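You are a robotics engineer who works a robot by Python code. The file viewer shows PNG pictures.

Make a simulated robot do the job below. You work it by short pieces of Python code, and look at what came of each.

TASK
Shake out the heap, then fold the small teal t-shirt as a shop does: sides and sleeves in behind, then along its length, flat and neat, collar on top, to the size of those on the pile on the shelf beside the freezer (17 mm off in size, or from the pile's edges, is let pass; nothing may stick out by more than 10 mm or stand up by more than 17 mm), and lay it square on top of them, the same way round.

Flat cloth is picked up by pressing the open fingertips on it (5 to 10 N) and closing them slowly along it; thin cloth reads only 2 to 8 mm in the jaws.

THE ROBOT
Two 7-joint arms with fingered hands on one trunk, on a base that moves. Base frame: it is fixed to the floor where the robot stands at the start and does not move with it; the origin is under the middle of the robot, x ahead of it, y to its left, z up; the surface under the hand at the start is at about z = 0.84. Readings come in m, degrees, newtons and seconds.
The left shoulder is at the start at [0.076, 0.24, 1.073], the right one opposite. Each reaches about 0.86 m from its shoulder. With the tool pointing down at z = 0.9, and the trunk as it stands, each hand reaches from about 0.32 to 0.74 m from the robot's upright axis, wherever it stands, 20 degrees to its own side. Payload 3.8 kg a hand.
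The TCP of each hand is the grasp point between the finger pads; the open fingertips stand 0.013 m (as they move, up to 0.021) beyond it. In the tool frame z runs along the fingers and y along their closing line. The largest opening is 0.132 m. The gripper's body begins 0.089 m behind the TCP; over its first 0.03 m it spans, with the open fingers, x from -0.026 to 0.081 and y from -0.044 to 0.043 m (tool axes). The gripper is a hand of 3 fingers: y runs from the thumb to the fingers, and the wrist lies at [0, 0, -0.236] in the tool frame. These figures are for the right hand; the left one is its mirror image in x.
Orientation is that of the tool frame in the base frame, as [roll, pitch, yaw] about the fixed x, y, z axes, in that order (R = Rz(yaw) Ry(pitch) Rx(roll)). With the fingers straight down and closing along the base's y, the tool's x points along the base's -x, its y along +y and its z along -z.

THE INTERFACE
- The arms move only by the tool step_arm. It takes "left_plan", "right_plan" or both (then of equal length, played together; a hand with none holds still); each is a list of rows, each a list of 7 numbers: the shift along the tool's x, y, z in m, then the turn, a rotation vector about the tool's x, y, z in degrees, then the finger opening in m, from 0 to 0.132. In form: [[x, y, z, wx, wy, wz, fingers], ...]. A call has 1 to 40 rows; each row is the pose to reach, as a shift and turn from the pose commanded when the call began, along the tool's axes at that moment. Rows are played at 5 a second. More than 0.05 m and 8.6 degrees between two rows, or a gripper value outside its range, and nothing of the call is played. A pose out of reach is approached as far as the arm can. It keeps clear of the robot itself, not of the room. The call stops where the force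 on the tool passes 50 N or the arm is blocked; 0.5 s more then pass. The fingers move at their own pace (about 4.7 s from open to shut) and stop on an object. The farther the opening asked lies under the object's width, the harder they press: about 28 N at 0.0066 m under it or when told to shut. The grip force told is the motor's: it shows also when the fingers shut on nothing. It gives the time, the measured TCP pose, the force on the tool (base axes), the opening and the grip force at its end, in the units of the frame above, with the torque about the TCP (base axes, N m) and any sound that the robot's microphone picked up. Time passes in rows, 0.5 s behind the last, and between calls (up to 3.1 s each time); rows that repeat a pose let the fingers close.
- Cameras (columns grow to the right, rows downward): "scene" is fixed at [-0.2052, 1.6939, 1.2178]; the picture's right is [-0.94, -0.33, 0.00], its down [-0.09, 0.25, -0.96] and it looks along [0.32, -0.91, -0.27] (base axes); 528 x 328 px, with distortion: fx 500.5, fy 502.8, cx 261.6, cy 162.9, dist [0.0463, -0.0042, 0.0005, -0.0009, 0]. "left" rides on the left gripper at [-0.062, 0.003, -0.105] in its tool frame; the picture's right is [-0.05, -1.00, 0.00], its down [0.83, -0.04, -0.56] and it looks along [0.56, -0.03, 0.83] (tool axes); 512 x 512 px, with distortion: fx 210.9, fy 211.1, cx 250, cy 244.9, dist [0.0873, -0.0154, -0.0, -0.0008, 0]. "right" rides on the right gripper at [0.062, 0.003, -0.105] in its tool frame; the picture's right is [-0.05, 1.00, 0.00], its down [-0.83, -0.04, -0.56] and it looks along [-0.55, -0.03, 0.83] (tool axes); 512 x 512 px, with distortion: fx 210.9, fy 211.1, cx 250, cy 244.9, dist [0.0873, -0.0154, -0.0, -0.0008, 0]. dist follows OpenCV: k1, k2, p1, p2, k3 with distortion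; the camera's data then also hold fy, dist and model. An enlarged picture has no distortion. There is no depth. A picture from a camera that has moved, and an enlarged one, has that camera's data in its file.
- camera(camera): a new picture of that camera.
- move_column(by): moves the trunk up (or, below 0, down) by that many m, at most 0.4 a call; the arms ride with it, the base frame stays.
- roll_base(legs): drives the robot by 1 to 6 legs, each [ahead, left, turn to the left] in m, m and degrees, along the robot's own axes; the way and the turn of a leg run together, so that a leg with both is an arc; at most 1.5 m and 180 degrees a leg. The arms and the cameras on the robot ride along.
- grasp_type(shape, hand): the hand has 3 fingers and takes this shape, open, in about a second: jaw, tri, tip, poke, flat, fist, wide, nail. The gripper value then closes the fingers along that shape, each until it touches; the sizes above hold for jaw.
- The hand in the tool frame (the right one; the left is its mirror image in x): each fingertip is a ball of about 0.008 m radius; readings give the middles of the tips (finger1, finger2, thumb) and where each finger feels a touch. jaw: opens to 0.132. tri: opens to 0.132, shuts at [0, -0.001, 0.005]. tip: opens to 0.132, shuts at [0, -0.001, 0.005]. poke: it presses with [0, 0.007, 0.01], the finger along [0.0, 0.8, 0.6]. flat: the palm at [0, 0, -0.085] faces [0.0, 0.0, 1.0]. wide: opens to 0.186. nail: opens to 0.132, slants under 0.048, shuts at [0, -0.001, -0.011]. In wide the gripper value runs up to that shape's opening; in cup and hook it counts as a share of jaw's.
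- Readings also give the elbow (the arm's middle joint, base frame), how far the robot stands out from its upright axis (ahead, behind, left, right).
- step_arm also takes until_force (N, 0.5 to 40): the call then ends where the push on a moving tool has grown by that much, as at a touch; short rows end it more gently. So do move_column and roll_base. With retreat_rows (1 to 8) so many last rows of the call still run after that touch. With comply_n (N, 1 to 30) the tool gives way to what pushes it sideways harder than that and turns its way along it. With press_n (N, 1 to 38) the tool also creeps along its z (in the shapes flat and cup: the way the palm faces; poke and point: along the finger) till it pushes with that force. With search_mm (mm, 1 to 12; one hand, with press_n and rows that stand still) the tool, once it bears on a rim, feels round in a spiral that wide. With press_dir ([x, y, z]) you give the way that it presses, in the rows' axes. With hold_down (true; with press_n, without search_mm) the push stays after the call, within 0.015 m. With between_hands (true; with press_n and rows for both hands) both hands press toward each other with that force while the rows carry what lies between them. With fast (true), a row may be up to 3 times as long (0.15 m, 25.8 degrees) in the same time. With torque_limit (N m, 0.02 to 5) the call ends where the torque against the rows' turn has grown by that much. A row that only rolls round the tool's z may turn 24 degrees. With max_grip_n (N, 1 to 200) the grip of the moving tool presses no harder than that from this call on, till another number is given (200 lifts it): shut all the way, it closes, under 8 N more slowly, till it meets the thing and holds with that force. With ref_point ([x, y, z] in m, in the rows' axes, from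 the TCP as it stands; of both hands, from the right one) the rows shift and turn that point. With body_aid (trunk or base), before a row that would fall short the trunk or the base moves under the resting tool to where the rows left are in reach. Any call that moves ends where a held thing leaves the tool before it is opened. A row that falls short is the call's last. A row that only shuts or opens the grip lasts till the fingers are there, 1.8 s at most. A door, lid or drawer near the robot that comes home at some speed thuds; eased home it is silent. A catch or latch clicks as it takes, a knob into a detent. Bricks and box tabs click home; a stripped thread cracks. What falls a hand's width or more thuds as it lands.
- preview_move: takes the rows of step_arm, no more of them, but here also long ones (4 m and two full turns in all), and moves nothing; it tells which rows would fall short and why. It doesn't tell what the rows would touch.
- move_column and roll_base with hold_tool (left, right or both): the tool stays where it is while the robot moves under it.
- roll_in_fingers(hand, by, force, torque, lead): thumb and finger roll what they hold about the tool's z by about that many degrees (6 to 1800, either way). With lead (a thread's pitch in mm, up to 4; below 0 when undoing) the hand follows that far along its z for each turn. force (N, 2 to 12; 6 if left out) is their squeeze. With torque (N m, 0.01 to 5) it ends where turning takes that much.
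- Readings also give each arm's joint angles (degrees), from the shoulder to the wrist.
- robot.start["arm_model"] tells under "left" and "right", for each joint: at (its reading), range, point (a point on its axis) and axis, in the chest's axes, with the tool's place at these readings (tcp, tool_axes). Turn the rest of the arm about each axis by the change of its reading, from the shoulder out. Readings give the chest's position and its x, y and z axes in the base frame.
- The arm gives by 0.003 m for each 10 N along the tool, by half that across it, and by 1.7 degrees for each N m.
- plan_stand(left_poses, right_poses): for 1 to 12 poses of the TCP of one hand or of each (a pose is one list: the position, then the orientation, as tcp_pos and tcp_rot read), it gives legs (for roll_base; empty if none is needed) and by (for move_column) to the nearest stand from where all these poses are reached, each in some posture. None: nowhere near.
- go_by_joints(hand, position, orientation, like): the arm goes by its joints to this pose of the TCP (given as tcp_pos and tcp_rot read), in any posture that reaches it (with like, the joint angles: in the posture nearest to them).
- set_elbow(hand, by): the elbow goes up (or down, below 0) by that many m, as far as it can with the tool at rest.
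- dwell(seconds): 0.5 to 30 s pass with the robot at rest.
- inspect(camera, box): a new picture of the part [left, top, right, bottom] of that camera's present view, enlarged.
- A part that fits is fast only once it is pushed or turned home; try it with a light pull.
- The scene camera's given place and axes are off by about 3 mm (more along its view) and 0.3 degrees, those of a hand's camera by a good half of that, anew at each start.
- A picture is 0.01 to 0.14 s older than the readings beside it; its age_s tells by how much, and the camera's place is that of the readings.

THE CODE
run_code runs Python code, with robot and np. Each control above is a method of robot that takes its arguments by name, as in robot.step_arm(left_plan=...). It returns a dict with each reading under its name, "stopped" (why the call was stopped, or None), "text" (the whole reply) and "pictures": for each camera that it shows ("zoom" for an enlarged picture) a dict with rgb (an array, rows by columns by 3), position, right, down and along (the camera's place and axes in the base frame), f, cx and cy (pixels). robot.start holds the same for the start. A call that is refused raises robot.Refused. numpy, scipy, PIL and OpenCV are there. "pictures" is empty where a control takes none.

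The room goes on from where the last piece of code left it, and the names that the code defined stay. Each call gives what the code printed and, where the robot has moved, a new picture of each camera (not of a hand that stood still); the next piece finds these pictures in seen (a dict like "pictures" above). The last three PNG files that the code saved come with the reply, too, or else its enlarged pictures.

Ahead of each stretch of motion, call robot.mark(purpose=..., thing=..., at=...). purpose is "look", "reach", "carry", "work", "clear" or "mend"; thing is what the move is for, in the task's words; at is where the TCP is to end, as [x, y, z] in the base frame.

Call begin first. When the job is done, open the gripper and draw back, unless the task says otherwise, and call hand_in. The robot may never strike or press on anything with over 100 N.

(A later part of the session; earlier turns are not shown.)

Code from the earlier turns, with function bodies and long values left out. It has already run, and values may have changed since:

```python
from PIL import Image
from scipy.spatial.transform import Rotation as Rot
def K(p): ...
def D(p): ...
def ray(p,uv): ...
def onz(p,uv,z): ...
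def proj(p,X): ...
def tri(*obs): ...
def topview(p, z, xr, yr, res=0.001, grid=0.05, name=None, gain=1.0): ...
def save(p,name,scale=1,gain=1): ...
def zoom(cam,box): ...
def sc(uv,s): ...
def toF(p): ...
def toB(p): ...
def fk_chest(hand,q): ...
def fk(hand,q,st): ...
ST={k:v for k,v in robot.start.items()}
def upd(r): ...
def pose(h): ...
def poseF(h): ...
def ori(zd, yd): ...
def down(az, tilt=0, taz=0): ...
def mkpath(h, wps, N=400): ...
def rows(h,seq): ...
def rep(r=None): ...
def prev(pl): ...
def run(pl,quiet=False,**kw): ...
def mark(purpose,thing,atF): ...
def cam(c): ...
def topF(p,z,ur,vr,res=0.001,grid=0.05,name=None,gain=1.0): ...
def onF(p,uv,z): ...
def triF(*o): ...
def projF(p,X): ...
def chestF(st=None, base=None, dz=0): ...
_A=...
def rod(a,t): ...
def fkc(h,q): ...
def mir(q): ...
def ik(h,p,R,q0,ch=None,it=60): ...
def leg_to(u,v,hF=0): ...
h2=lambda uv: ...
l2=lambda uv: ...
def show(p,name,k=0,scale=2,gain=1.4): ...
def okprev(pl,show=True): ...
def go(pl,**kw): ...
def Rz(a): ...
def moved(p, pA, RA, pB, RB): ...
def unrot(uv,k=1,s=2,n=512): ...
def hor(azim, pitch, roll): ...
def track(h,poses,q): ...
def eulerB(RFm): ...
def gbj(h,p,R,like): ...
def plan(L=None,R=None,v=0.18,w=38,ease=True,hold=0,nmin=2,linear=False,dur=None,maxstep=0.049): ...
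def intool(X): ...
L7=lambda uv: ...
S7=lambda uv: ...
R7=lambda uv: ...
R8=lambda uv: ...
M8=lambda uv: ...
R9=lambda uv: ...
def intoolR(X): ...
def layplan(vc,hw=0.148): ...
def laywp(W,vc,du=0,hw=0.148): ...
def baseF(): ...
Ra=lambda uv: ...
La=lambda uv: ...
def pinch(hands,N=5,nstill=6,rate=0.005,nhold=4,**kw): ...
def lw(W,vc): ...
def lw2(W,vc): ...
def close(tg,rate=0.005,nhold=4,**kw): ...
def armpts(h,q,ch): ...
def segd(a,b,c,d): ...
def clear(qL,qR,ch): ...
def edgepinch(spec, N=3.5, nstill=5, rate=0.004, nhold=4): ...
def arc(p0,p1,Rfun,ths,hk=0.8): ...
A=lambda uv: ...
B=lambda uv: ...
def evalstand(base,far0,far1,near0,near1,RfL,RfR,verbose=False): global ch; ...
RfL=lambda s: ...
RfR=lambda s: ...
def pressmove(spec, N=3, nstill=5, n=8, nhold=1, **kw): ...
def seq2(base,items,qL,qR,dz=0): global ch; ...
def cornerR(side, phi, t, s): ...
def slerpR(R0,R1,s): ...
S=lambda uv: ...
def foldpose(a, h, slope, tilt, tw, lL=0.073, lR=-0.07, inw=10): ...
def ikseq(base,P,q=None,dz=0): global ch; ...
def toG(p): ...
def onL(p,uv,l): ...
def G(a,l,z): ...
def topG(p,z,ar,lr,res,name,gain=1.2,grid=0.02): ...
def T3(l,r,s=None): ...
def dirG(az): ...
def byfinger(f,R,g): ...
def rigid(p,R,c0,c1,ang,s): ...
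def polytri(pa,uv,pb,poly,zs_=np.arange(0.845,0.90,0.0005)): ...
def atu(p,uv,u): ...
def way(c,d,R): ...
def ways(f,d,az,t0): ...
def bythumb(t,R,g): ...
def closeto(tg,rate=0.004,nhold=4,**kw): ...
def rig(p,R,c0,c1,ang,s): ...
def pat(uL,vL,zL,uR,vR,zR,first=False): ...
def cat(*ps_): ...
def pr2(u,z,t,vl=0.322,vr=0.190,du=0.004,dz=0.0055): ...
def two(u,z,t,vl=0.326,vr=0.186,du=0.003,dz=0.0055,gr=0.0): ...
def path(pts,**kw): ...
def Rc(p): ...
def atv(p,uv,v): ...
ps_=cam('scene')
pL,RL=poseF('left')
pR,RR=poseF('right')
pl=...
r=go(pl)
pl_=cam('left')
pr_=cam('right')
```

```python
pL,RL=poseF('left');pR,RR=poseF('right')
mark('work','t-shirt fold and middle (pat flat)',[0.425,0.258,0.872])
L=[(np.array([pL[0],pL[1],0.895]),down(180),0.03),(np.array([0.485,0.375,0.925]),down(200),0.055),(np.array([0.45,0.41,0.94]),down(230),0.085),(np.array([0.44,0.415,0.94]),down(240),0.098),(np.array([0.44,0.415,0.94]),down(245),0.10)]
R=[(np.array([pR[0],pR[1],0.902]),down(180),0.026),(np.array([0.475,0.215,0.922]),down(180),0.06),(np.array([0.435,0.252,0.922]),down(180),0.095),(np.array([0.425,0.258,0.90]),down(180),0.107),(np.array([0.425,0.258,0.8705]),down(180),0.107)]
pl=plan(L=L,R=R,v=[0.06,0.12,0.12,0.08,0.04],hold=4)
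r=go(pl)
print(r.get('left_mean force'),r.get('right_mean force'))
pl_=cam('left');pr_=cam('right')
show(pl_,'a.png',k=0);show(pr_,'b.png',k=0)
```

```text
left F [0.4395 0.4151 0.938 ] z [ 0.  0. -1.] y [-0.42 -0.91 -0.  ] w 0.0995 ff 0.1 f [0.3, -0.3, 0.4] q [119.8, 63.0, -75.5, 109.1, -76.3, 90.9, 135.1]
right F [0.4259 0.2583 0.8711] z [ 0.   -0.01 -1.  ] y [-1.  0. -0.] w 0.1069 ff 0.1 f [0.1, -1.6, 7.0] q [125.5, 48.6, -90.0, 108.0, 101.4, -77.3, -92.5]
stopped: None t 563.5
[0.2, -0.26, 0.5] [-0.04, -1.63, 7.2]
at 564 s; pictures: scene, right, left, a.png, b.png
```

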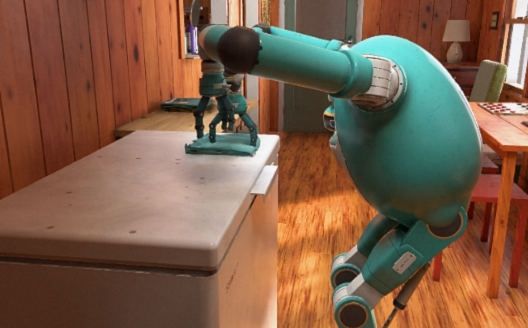

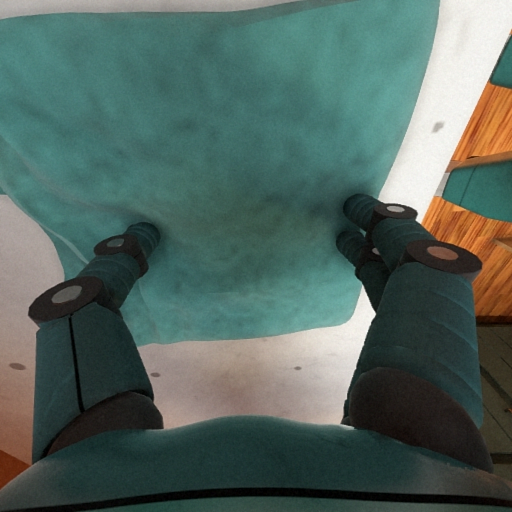

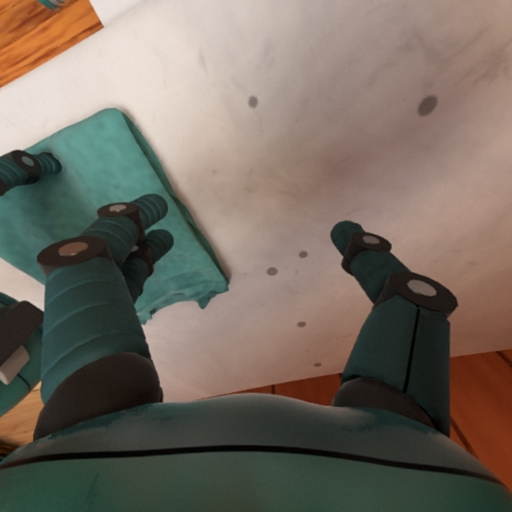

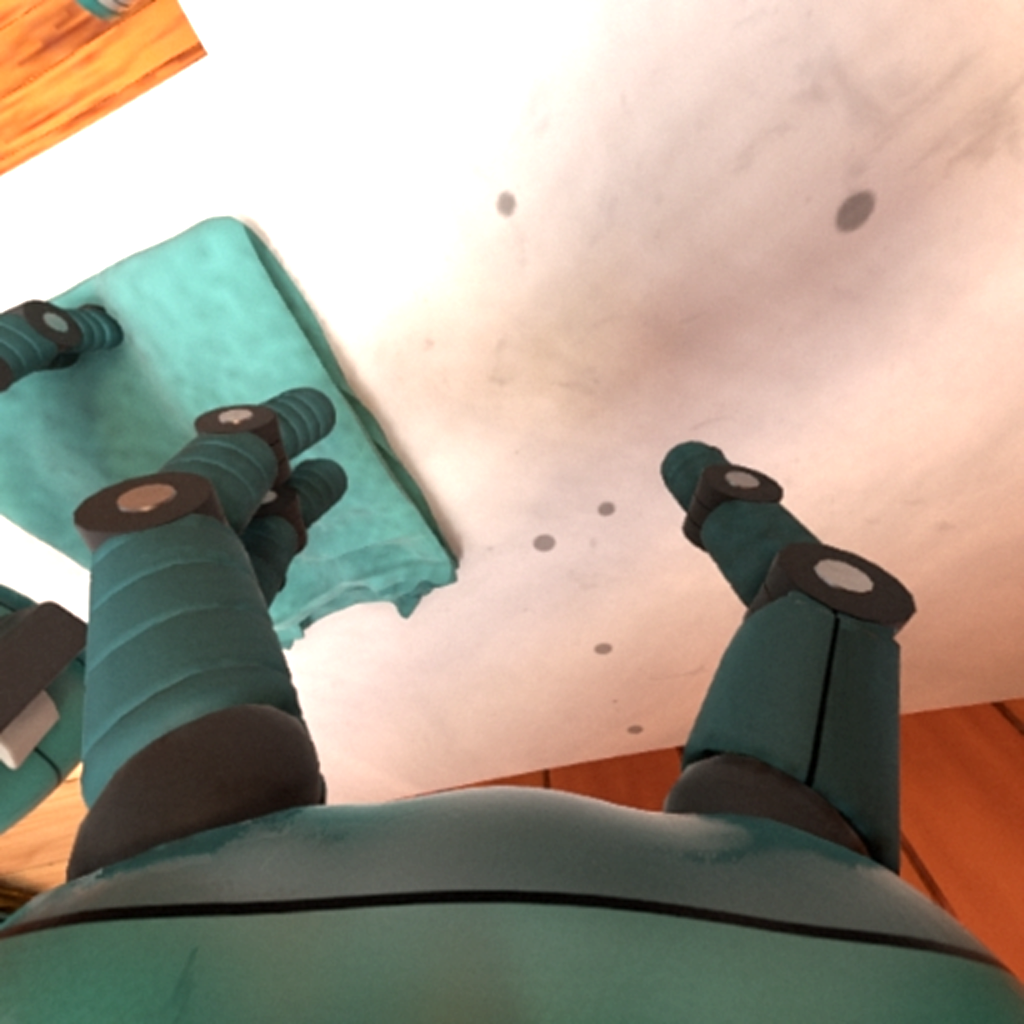

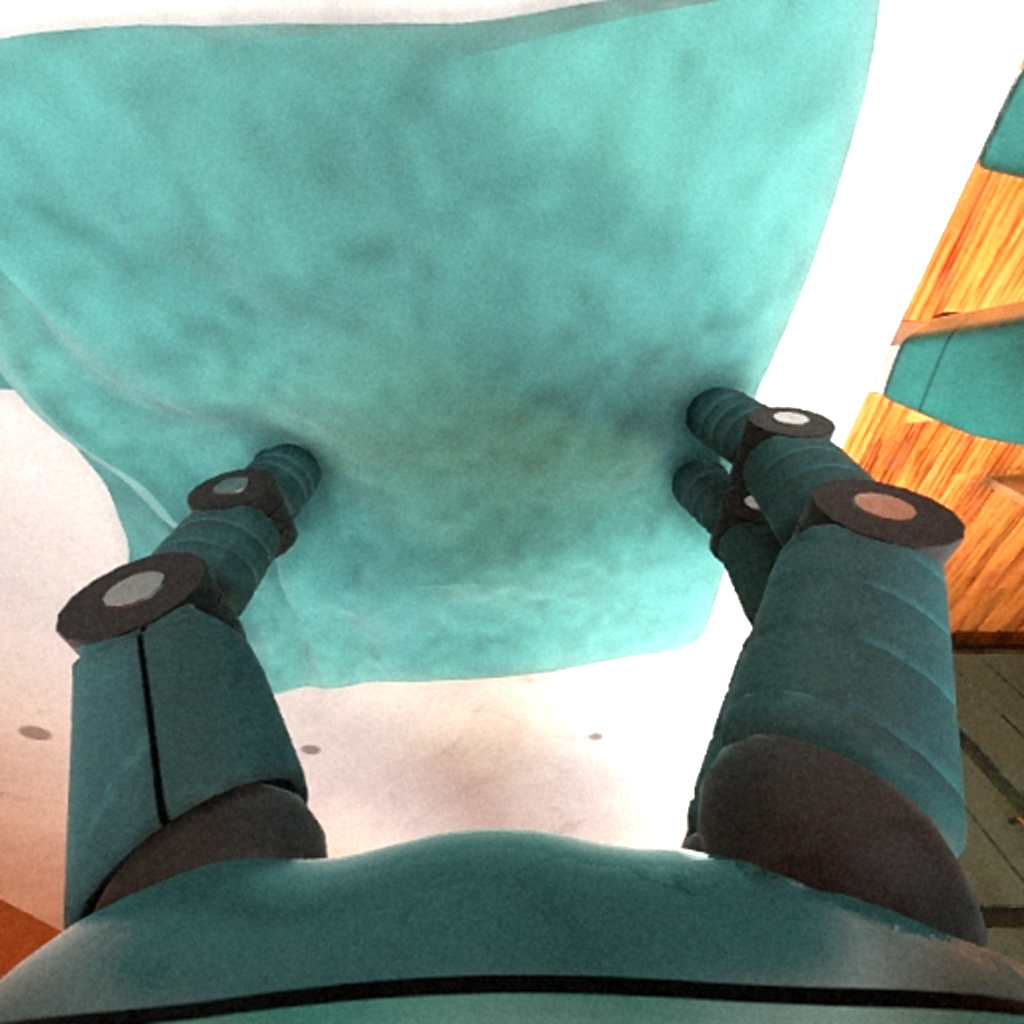

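```python
pL,RL=poseF('left');pR,RR=poseF('right')
L=[(np.array([0.439,0.41,0.938]),down(248),0.10),(np.array([0.432,0.36,0.935]),down(256),0.10),(np.array([0.423,0.28,0.925]),down(266),0.10),(np.array([0.42,0.258,0.905]),down(270),0.10)]
R=[(np.array([0.426,0.256,0.905]),down(180),0.107),(np.array([0.41,0.16,0.94]),down(160,5,90),0.095),(np.array([0.375,0.0,0.95]),down(115,20,90),0.08),(np.array([0.36,-0.085,0.935]),down(90,30,90),0.07)]
pl=plan(L=L,R=R,v=[0.07,0.18,0.2,0.16])
if okprev(pl):
    mark('reach','t-shirt (to turn and slide it to the lid edge)',[0.42,0.258,0.905])
    r=run(pl)
    pl_=cam('left');pr_=cam('right')
    show(pl_,'a.png',k=0);show(pr_,'b.png',k=0)
    topF(pl_,0.868,(0.30,0.62),(0.10,0.42),res=0.0004,grid=0.02,name='c.png',gain=1.4)
```

```text
18 rows: ['every row is in reach']
left F [0.4209 0.258  0.9045] z [-0.  0. -1.] y [-0. -1. -0.] w 0.0995 ff 0.0 f [0.4, -0.5, 0.4] q [132.8, 38.1, -90.7, 98.8, -71.7, 77.6, 172.4]
right F [ 0.3596 -0.086   0.9313] z [-0.    0.5  -0.87] y [0.   0.87 0.5 ] w 0.0699 ff 0.2 f [0.4, -0.8, -0.2] q [119.9, 124.2, -98.0, 116.7, 131.5, -74.5, -76.4]
stopped: None t 567.6
at 568 s; pictures: scene, right, left, a.png, b.png, c.png
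```

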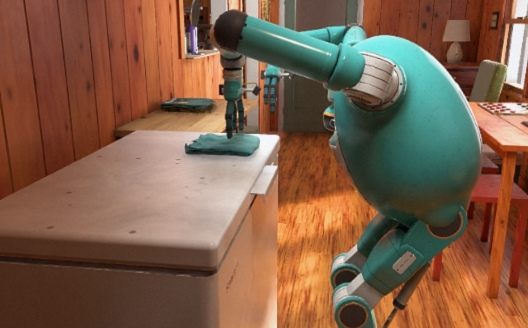

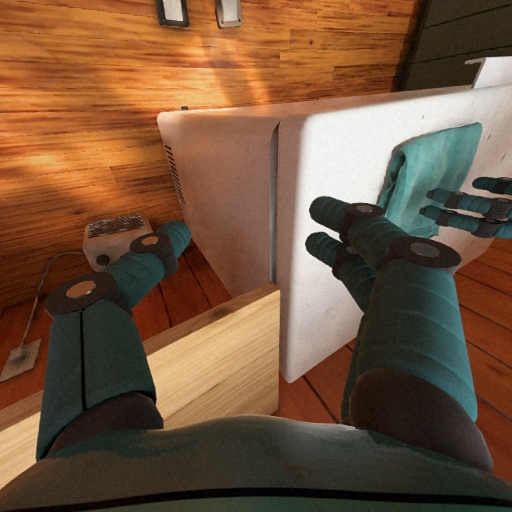

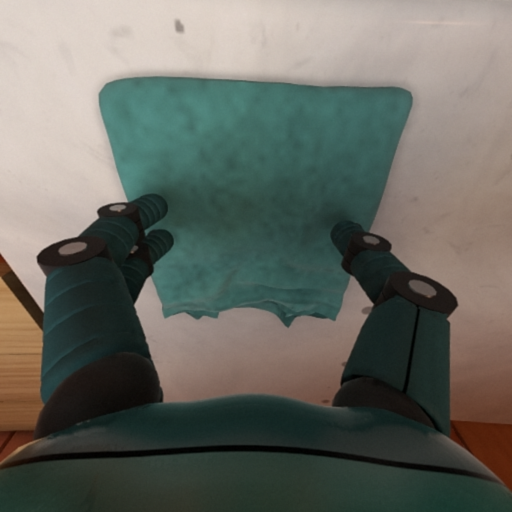

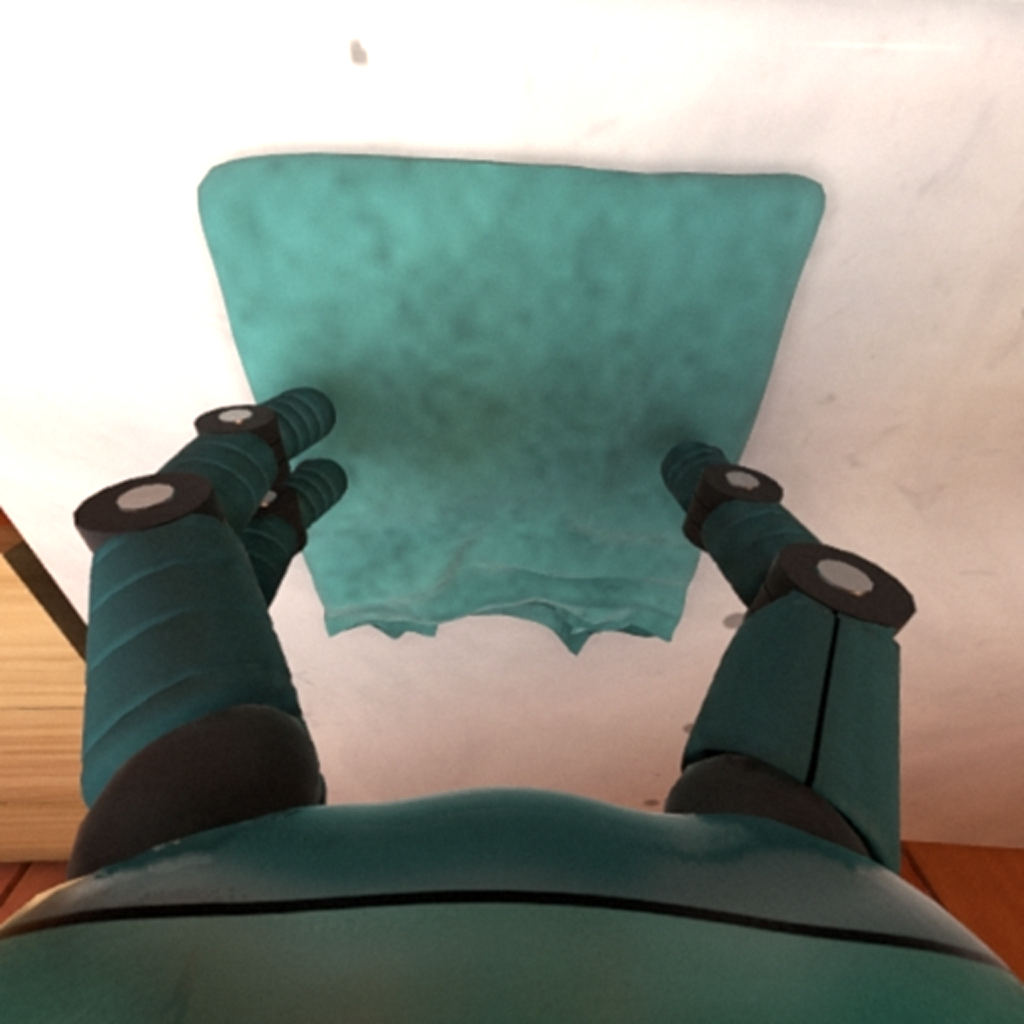

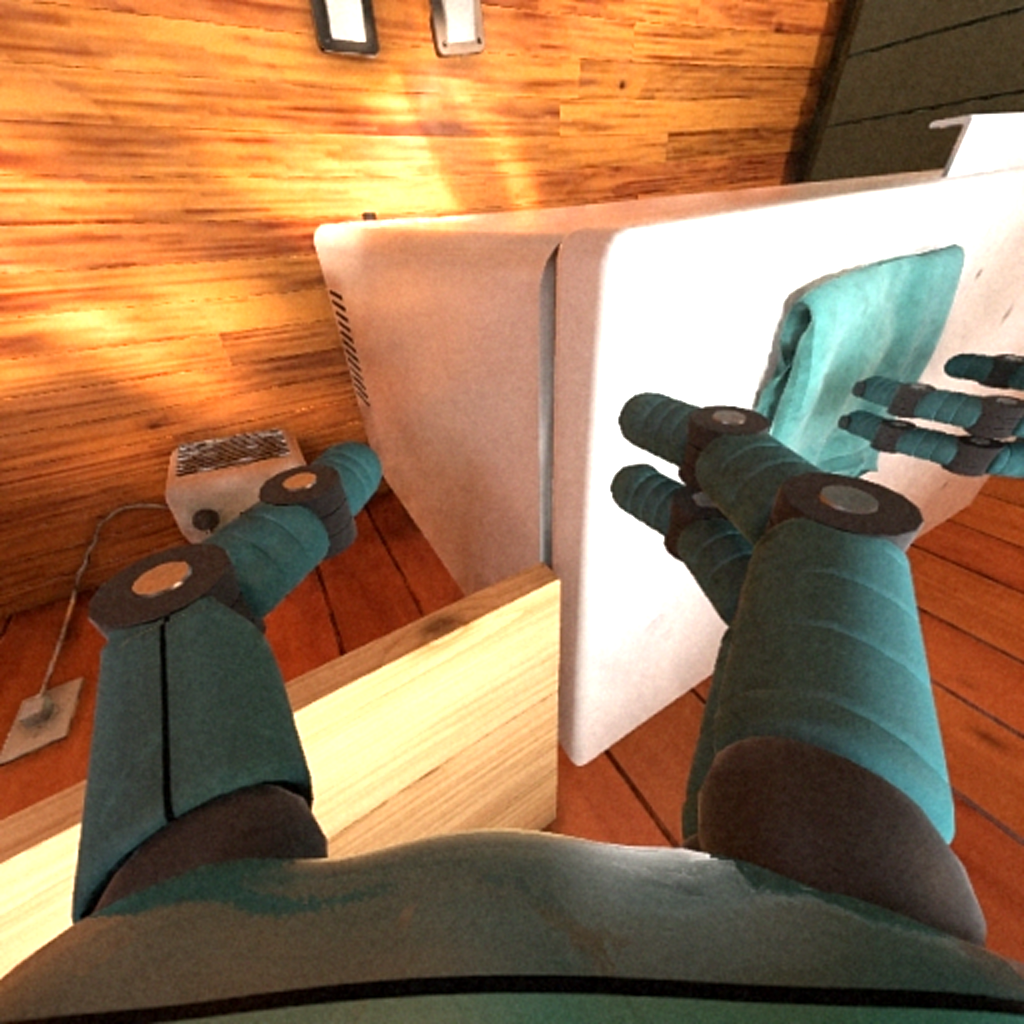

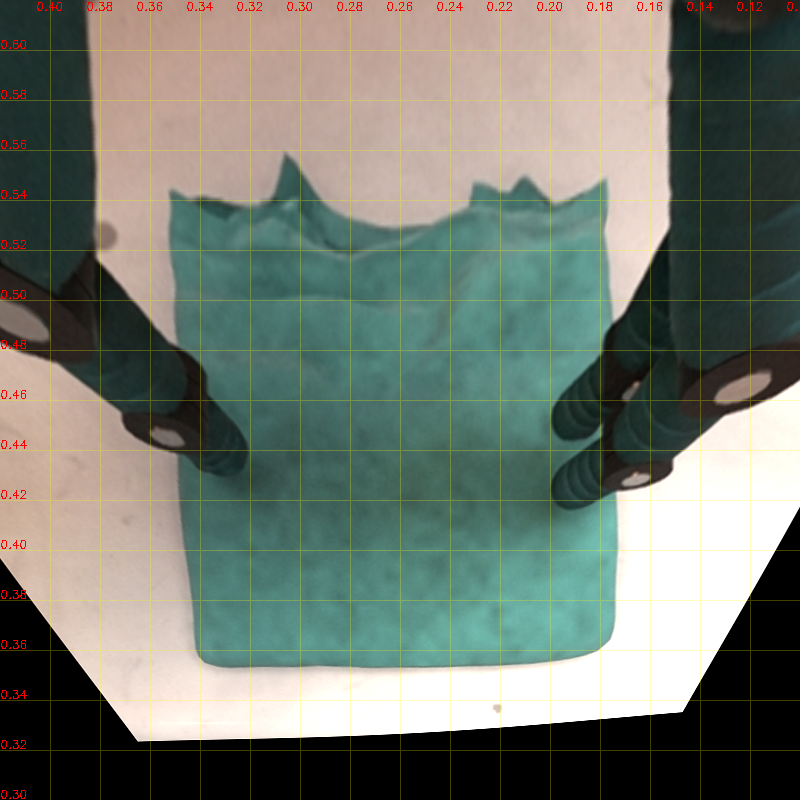

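```python
PL_a=pl_;PR_a=pr_
z_=zoom('scene',(176,112,272,172))
print(z_['rgb'].shape)
show(z_,'a.png',scale=2,gain=1.5)
z2=zoom('left',(140,260,360,360)); print(z2['rgb'].shape)
show(z2,'b.png',scale=2,gain=1.5)
z3=zoom('right',(360,110,500,250)); show(z3,'c.png',scale=2,gain=1.3)
```

```text
(328, 528, 3)
(512, 512, 3)
at 568 s; pictures: a.png, b.png, c.png
```

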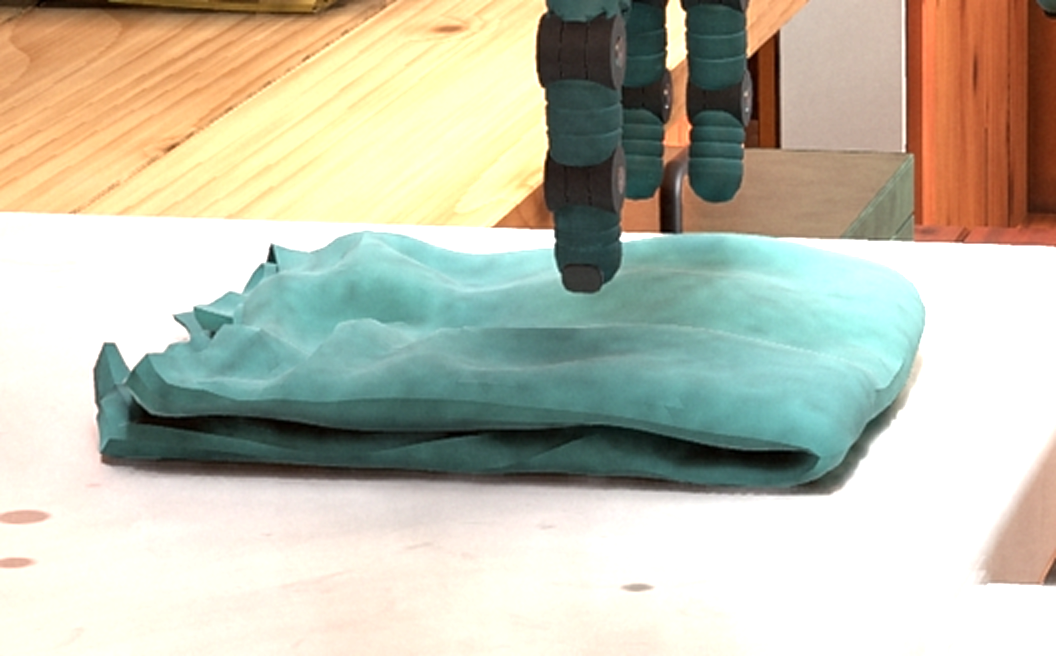

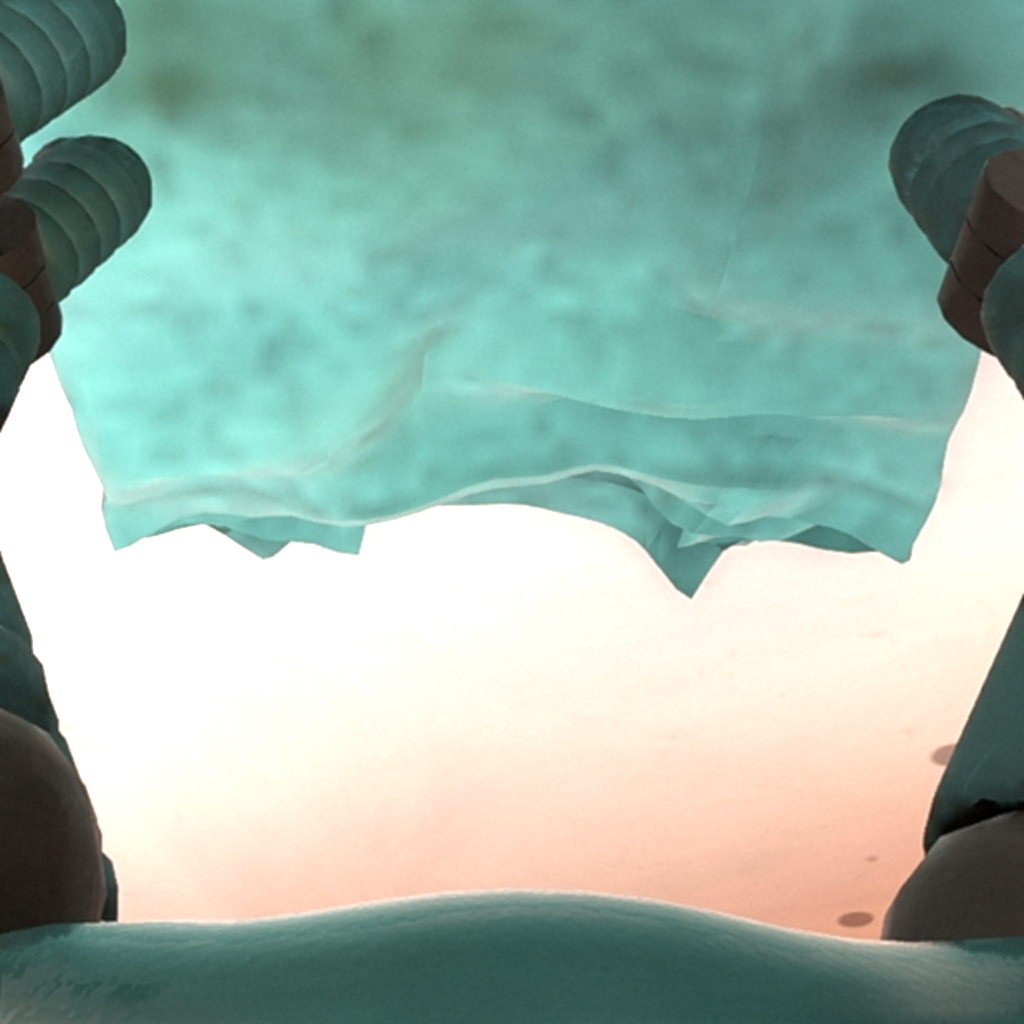

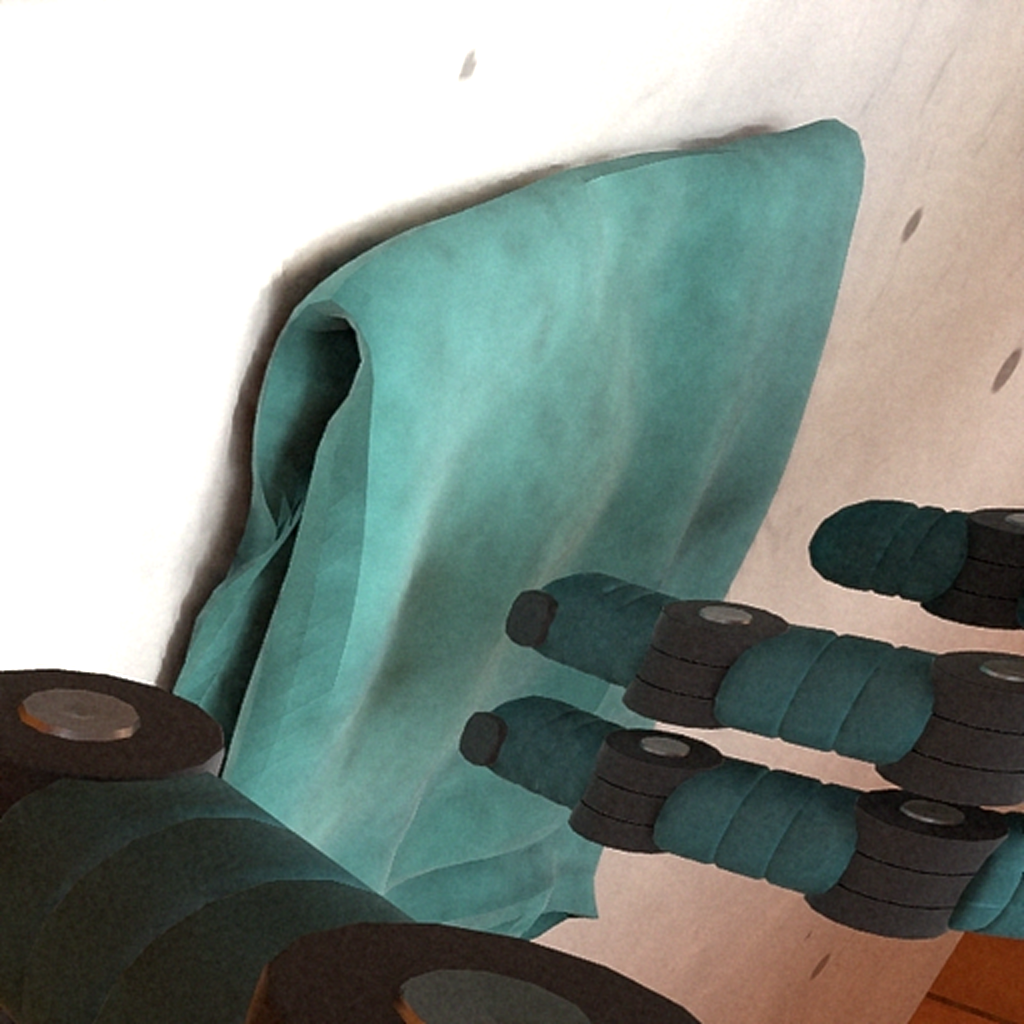

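```python
print('neck L',triF((z_,S((108,345))),(z2,S((691,597)))))
print('hem L corner',triF((z_,S((126,380))),(z2,S((905,562)))))
print('shoulder L',atv(z_,(102,452),0.349),atv(z_,(102,460),0.349))
print('hem R corner',triF((z_,S((273,246))),(z2,S((116,548)))))
print('hem flap end R',triF((z_,S((193,306))),(z2,S((360,553)))), triF((z_,S((175,317))),(z2,S((360,553)))))
print('neck R',triF((z_,S((175,317))),(z2,S((265,557)))),triF((z_,S((193,306))),(z2,S((265,557)))))
for uv,v in [((850,450),0.335),((900,390),0.26),((925,315),0.185),((700,234),0.18),((370,232),0.18)]: print(uv,atv(z_,uv,v))
print('thumb',atv(z_,(586,262),0.3165))
# pile from scene for same-camera comparison
zp=zoom('scene',(150,80,230,130));show(zp,'a.png',gain=1.8)
```

```text
neck L (array([0.5558, 0.3053, 0.8726]), [0.0019, 0.0019])
hem L corner (array([0.5377, 0.3481, 0.8745]), [0.0011, 0.0011])
shoulder L [0.5455 0.349  0.8558] [0.5456 0.349  0.8536]
hem R corner (array([0.545 , 0.1802, 0.8732]), [0.0023, 0.0023])
hem flap end R (array([0.554 , 0.2308, 0.8661]), [0.0027, 0.0027]) (array([0.5595, 0.2302, 0.8623]), [0.0029, 0.0029])
neck R (array([0.5673, 0.2067, 0.8573]), [0.0021, 0.0021]) (array([0.5615, 0.208 , 0.8613]), [0.0019, 0.0019])
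(850, 450) [0.3476 0.335  0.861 ]
(900, 390) [0.3471 0.26   0.8589]
(925, 315) [0.3526 0.185  0.8627]
(700, 234) [0.4191 0.18   0.883 ]
(370, 232) [0.5171 0.18   0.8802]
thumb [0.4214 0.3165 0.9044]
at 568 s; pictures: a.png
```

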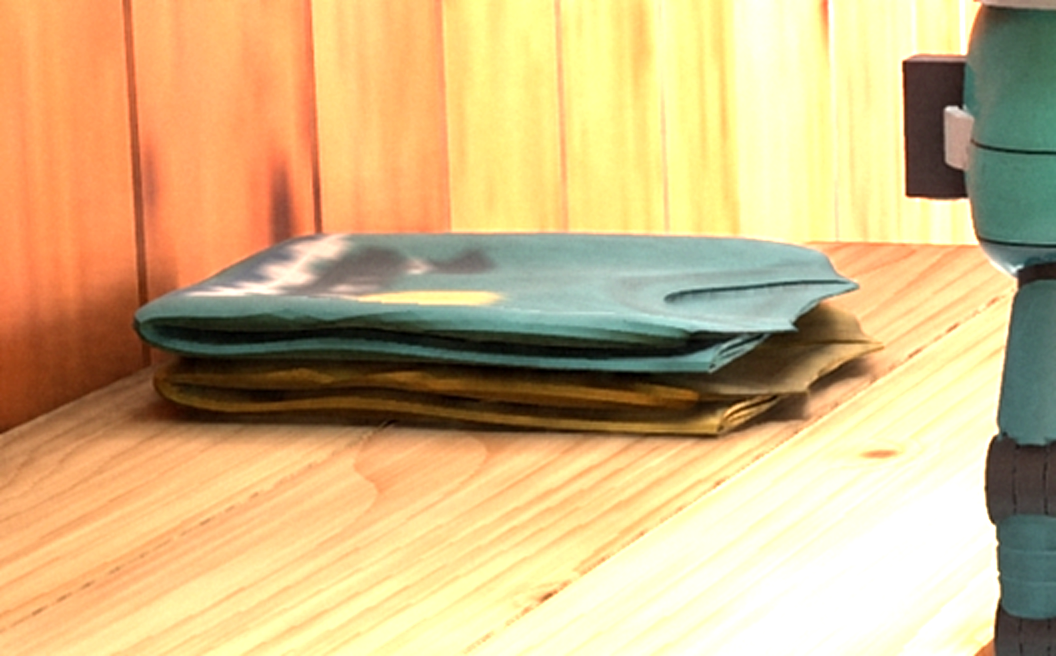

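```python
mark('work','t-shirt (turn and slide it to the lid edge)',[0.421,0.11,0.867])
pl=plan(L=[(np.array([0.421,0.258,0.885]),down(270),0.10),(np.array([0.421,0.258,0.8665]),down(270),0.10)],v=[0.06,0.03],hold=2)
r=go(pl)
print(r.get('left_mean force'))
pl_=cam('left');PL_b=pl_
show(pl_,'a.png',k=0)
z_=zoom('scene',(176,112,272,172));show(z_,'b.png',scale=2,gain=1.5)
```

```text
left F [0.4202 0.2576 0.8689] z [-0.   -0.01 -1.  ] y [-0.   -1.    0.01] w 0.0984 ff 0.0 f [-0.6, -0.5, 4.7] q [133.1, 36.9, -96.9, 99.8, -72.4, 70.7, 172.6]
right F [ 0.359  -0.0855  0.931 ] z [-0.01  0.5  -0.87] y [0.   0.87 0.5 ] w 0.0699 ff 0.1 f [0.0, -1.2, -0.1] q [119.9, 124.1, -97.9, 116.8, 131.5, -74.6, -76.3]
stopped: None t 569.5
[-0.44, -0.35, 4.73]
at 570 s; pictures: scene, left, a.png, b.png
```

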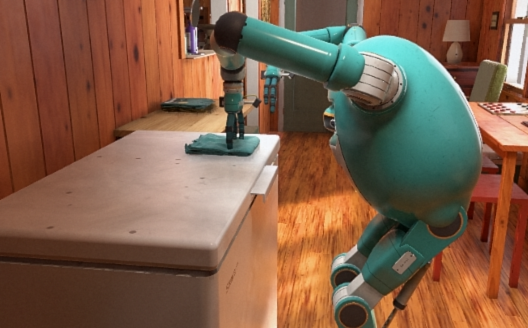

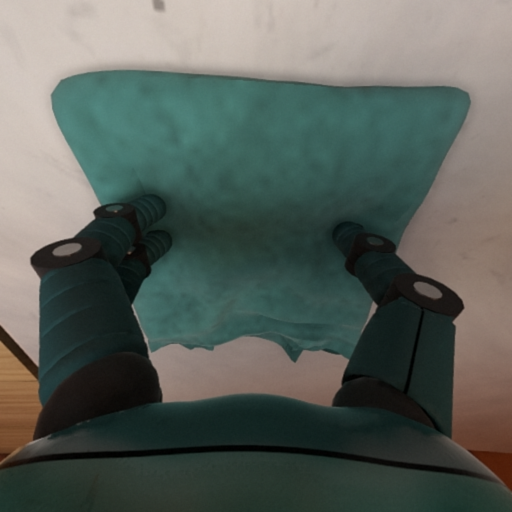

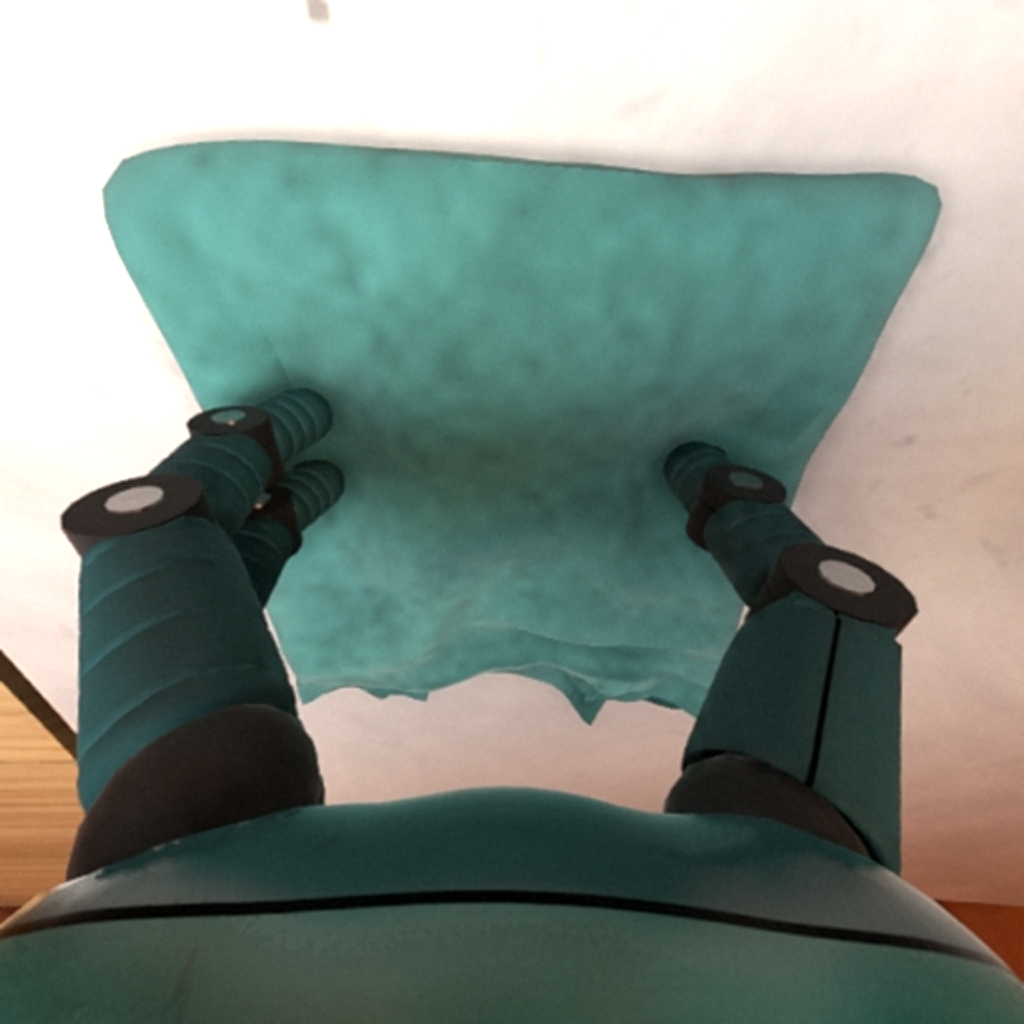

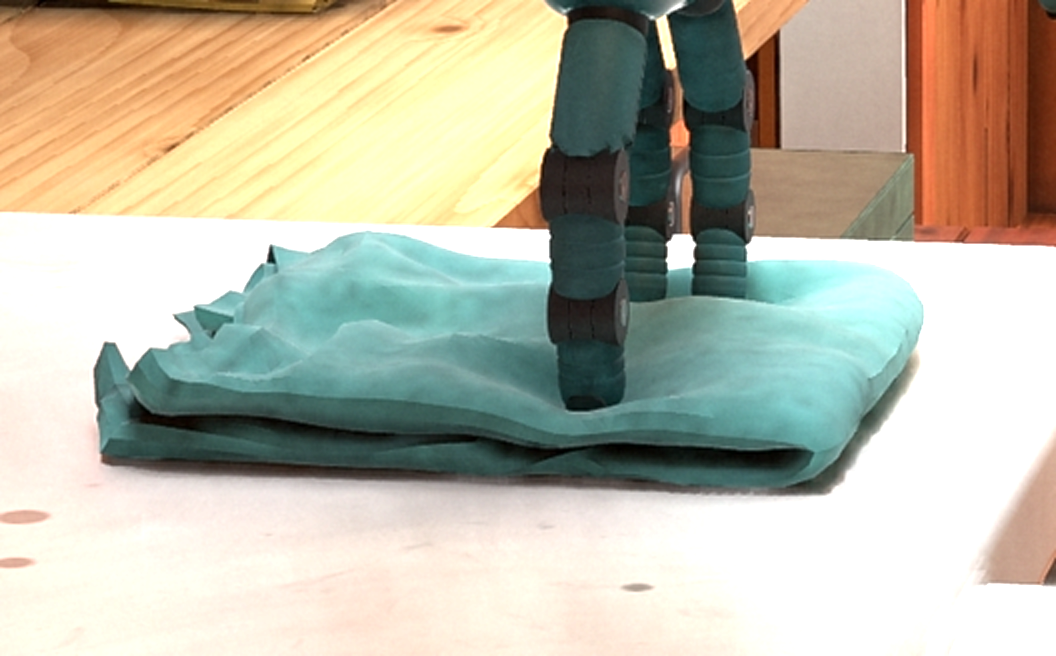

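```python
p0,R0=poseF('left')
def rz(a): return Rot.from_euler('z',a,degrees=True).as_matrix()
L=[(np.array([0.432,0.250,p0[2]]),rz(-22)@R0,0.10),(np.array([0.440,0.228,p0[2]]),rz(-46)@R0,0.10)]
pl=plan(L=L,v=0.05,w=22)
r=go(pl,press_n=4.5)
pl_=cam('left');PL_c=pl_
show(pl_,'a.png',k=0)
z_=zoom('scene',(176,112,272,172));show(z_,'b.png',scale=2,gain=1.5)
```

```text
left F [0.4401 0.2286 0.8687] z [-0. -0. -1.] y [-0.71 -0.7   0.  ] w 0.0895 ff 1.2 f [0.0, 0.2, 4.9] q [129.4, 31.3, -91.8, 90.5, -74.5, 76.1, 124.8]
right F [ 0.3591 -0.0854  0.9312] z [-0.    0.5  -0.87] y [0.   0.87 0.5 ] w 0.0699 ff 0.0 f [0.1, -0.9, -0.1] q [119.9, 124.1, -97.9, 116.8, 131.5, -74.6, -76.3]
stopped: None t 574.2
at 574 s; pictures: scene, left, a.png, b.png
```

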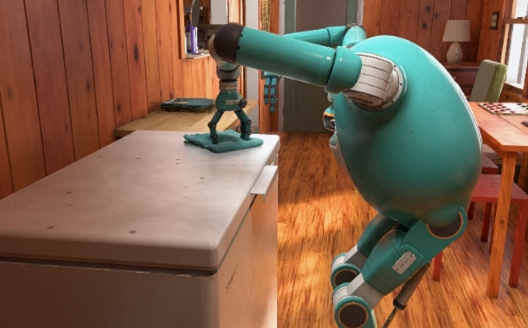

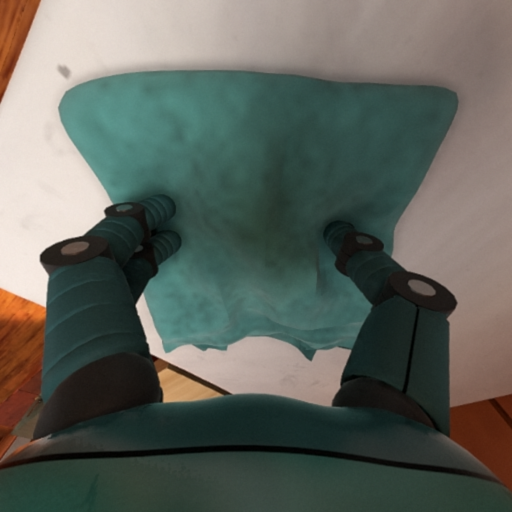

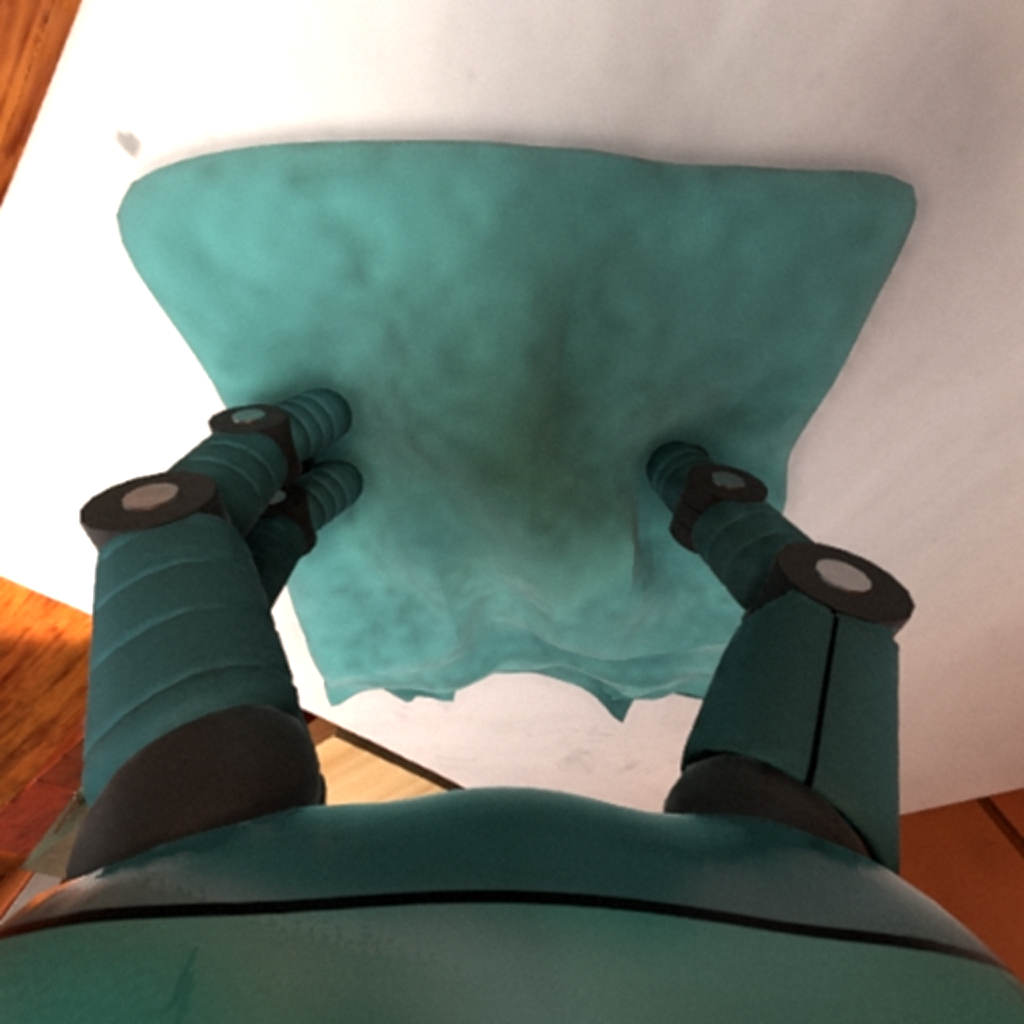

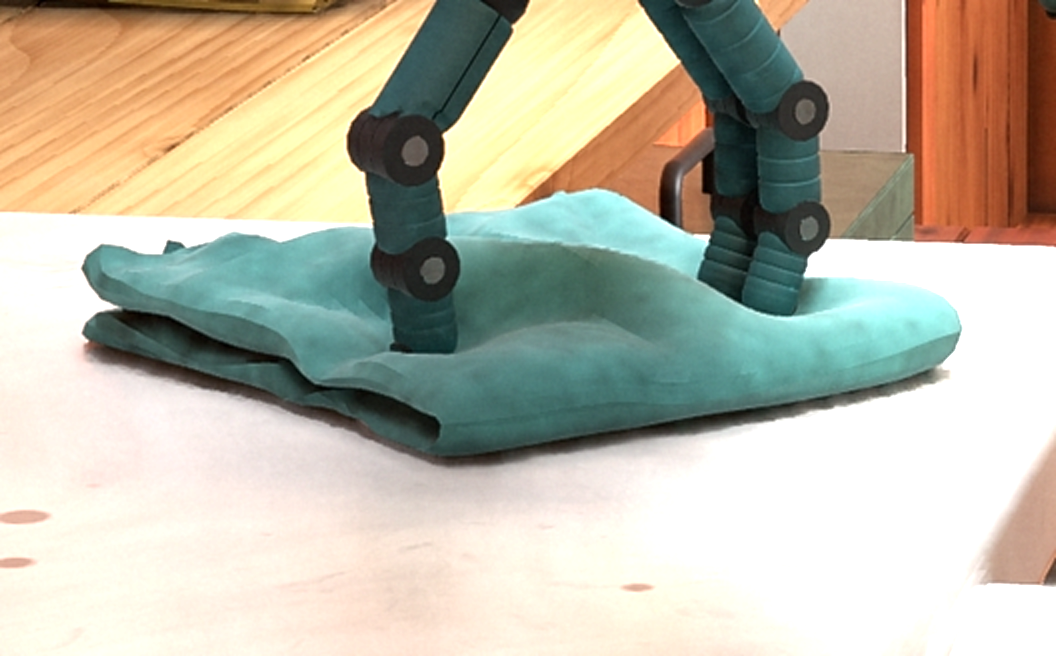

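```python
p0,R0=poseF('left')
pl={'left':[(p0+[0,0,0.001],R0,0.096),(p0+[0,0,0.0018],R0,0.102),(p0+[0,0,0.0018],R0,0.104),(p0+[0,0,0.0018],R0,0.104),(p0+[0,0,0.0018],R0,0.104)]}
r=run(pl)
print(r.get('left_mean force'),r['left_fingertips'],r.get('left_touch'))
pl_=cam('left')
show(pl_,'a.png',k=0)
z_=zoom('scene',(176,112,272,172));show(z_,'b.png',scale=2,gain=1.5)
```

```text
left F [0.4401 0.2273 0.8701] z [-0. -0. -1.] y [-0.72 -0.7   0.  ] w 0.0999 ff 4.7 f [0.2, -0.7, 3.5] q [129.5, 31.2, -91.6, 90.4, -74.4, 76.2, 124.7]
right F [ 0.3591 -0.0855  0.9312] z [-0.    0.5  -0.87] y [0.   0.87 0.5 ] w 0.0699 ff 0.0 f [-0.1, -0.9, -0.3] q [119.9, 124.1, -97.9, 116.7, 131.5, -74.6, -76.3]
stopped: None t 576.4
[0.22, -0.72, 2.79] [[-0.0123, 0.0535, 0.0057], [0.0122, 0.0547, 0.0064], [0.0007, -0.0515, 0.005]] None
at 577 s; pictures: scene, left, a.png, b.png
```

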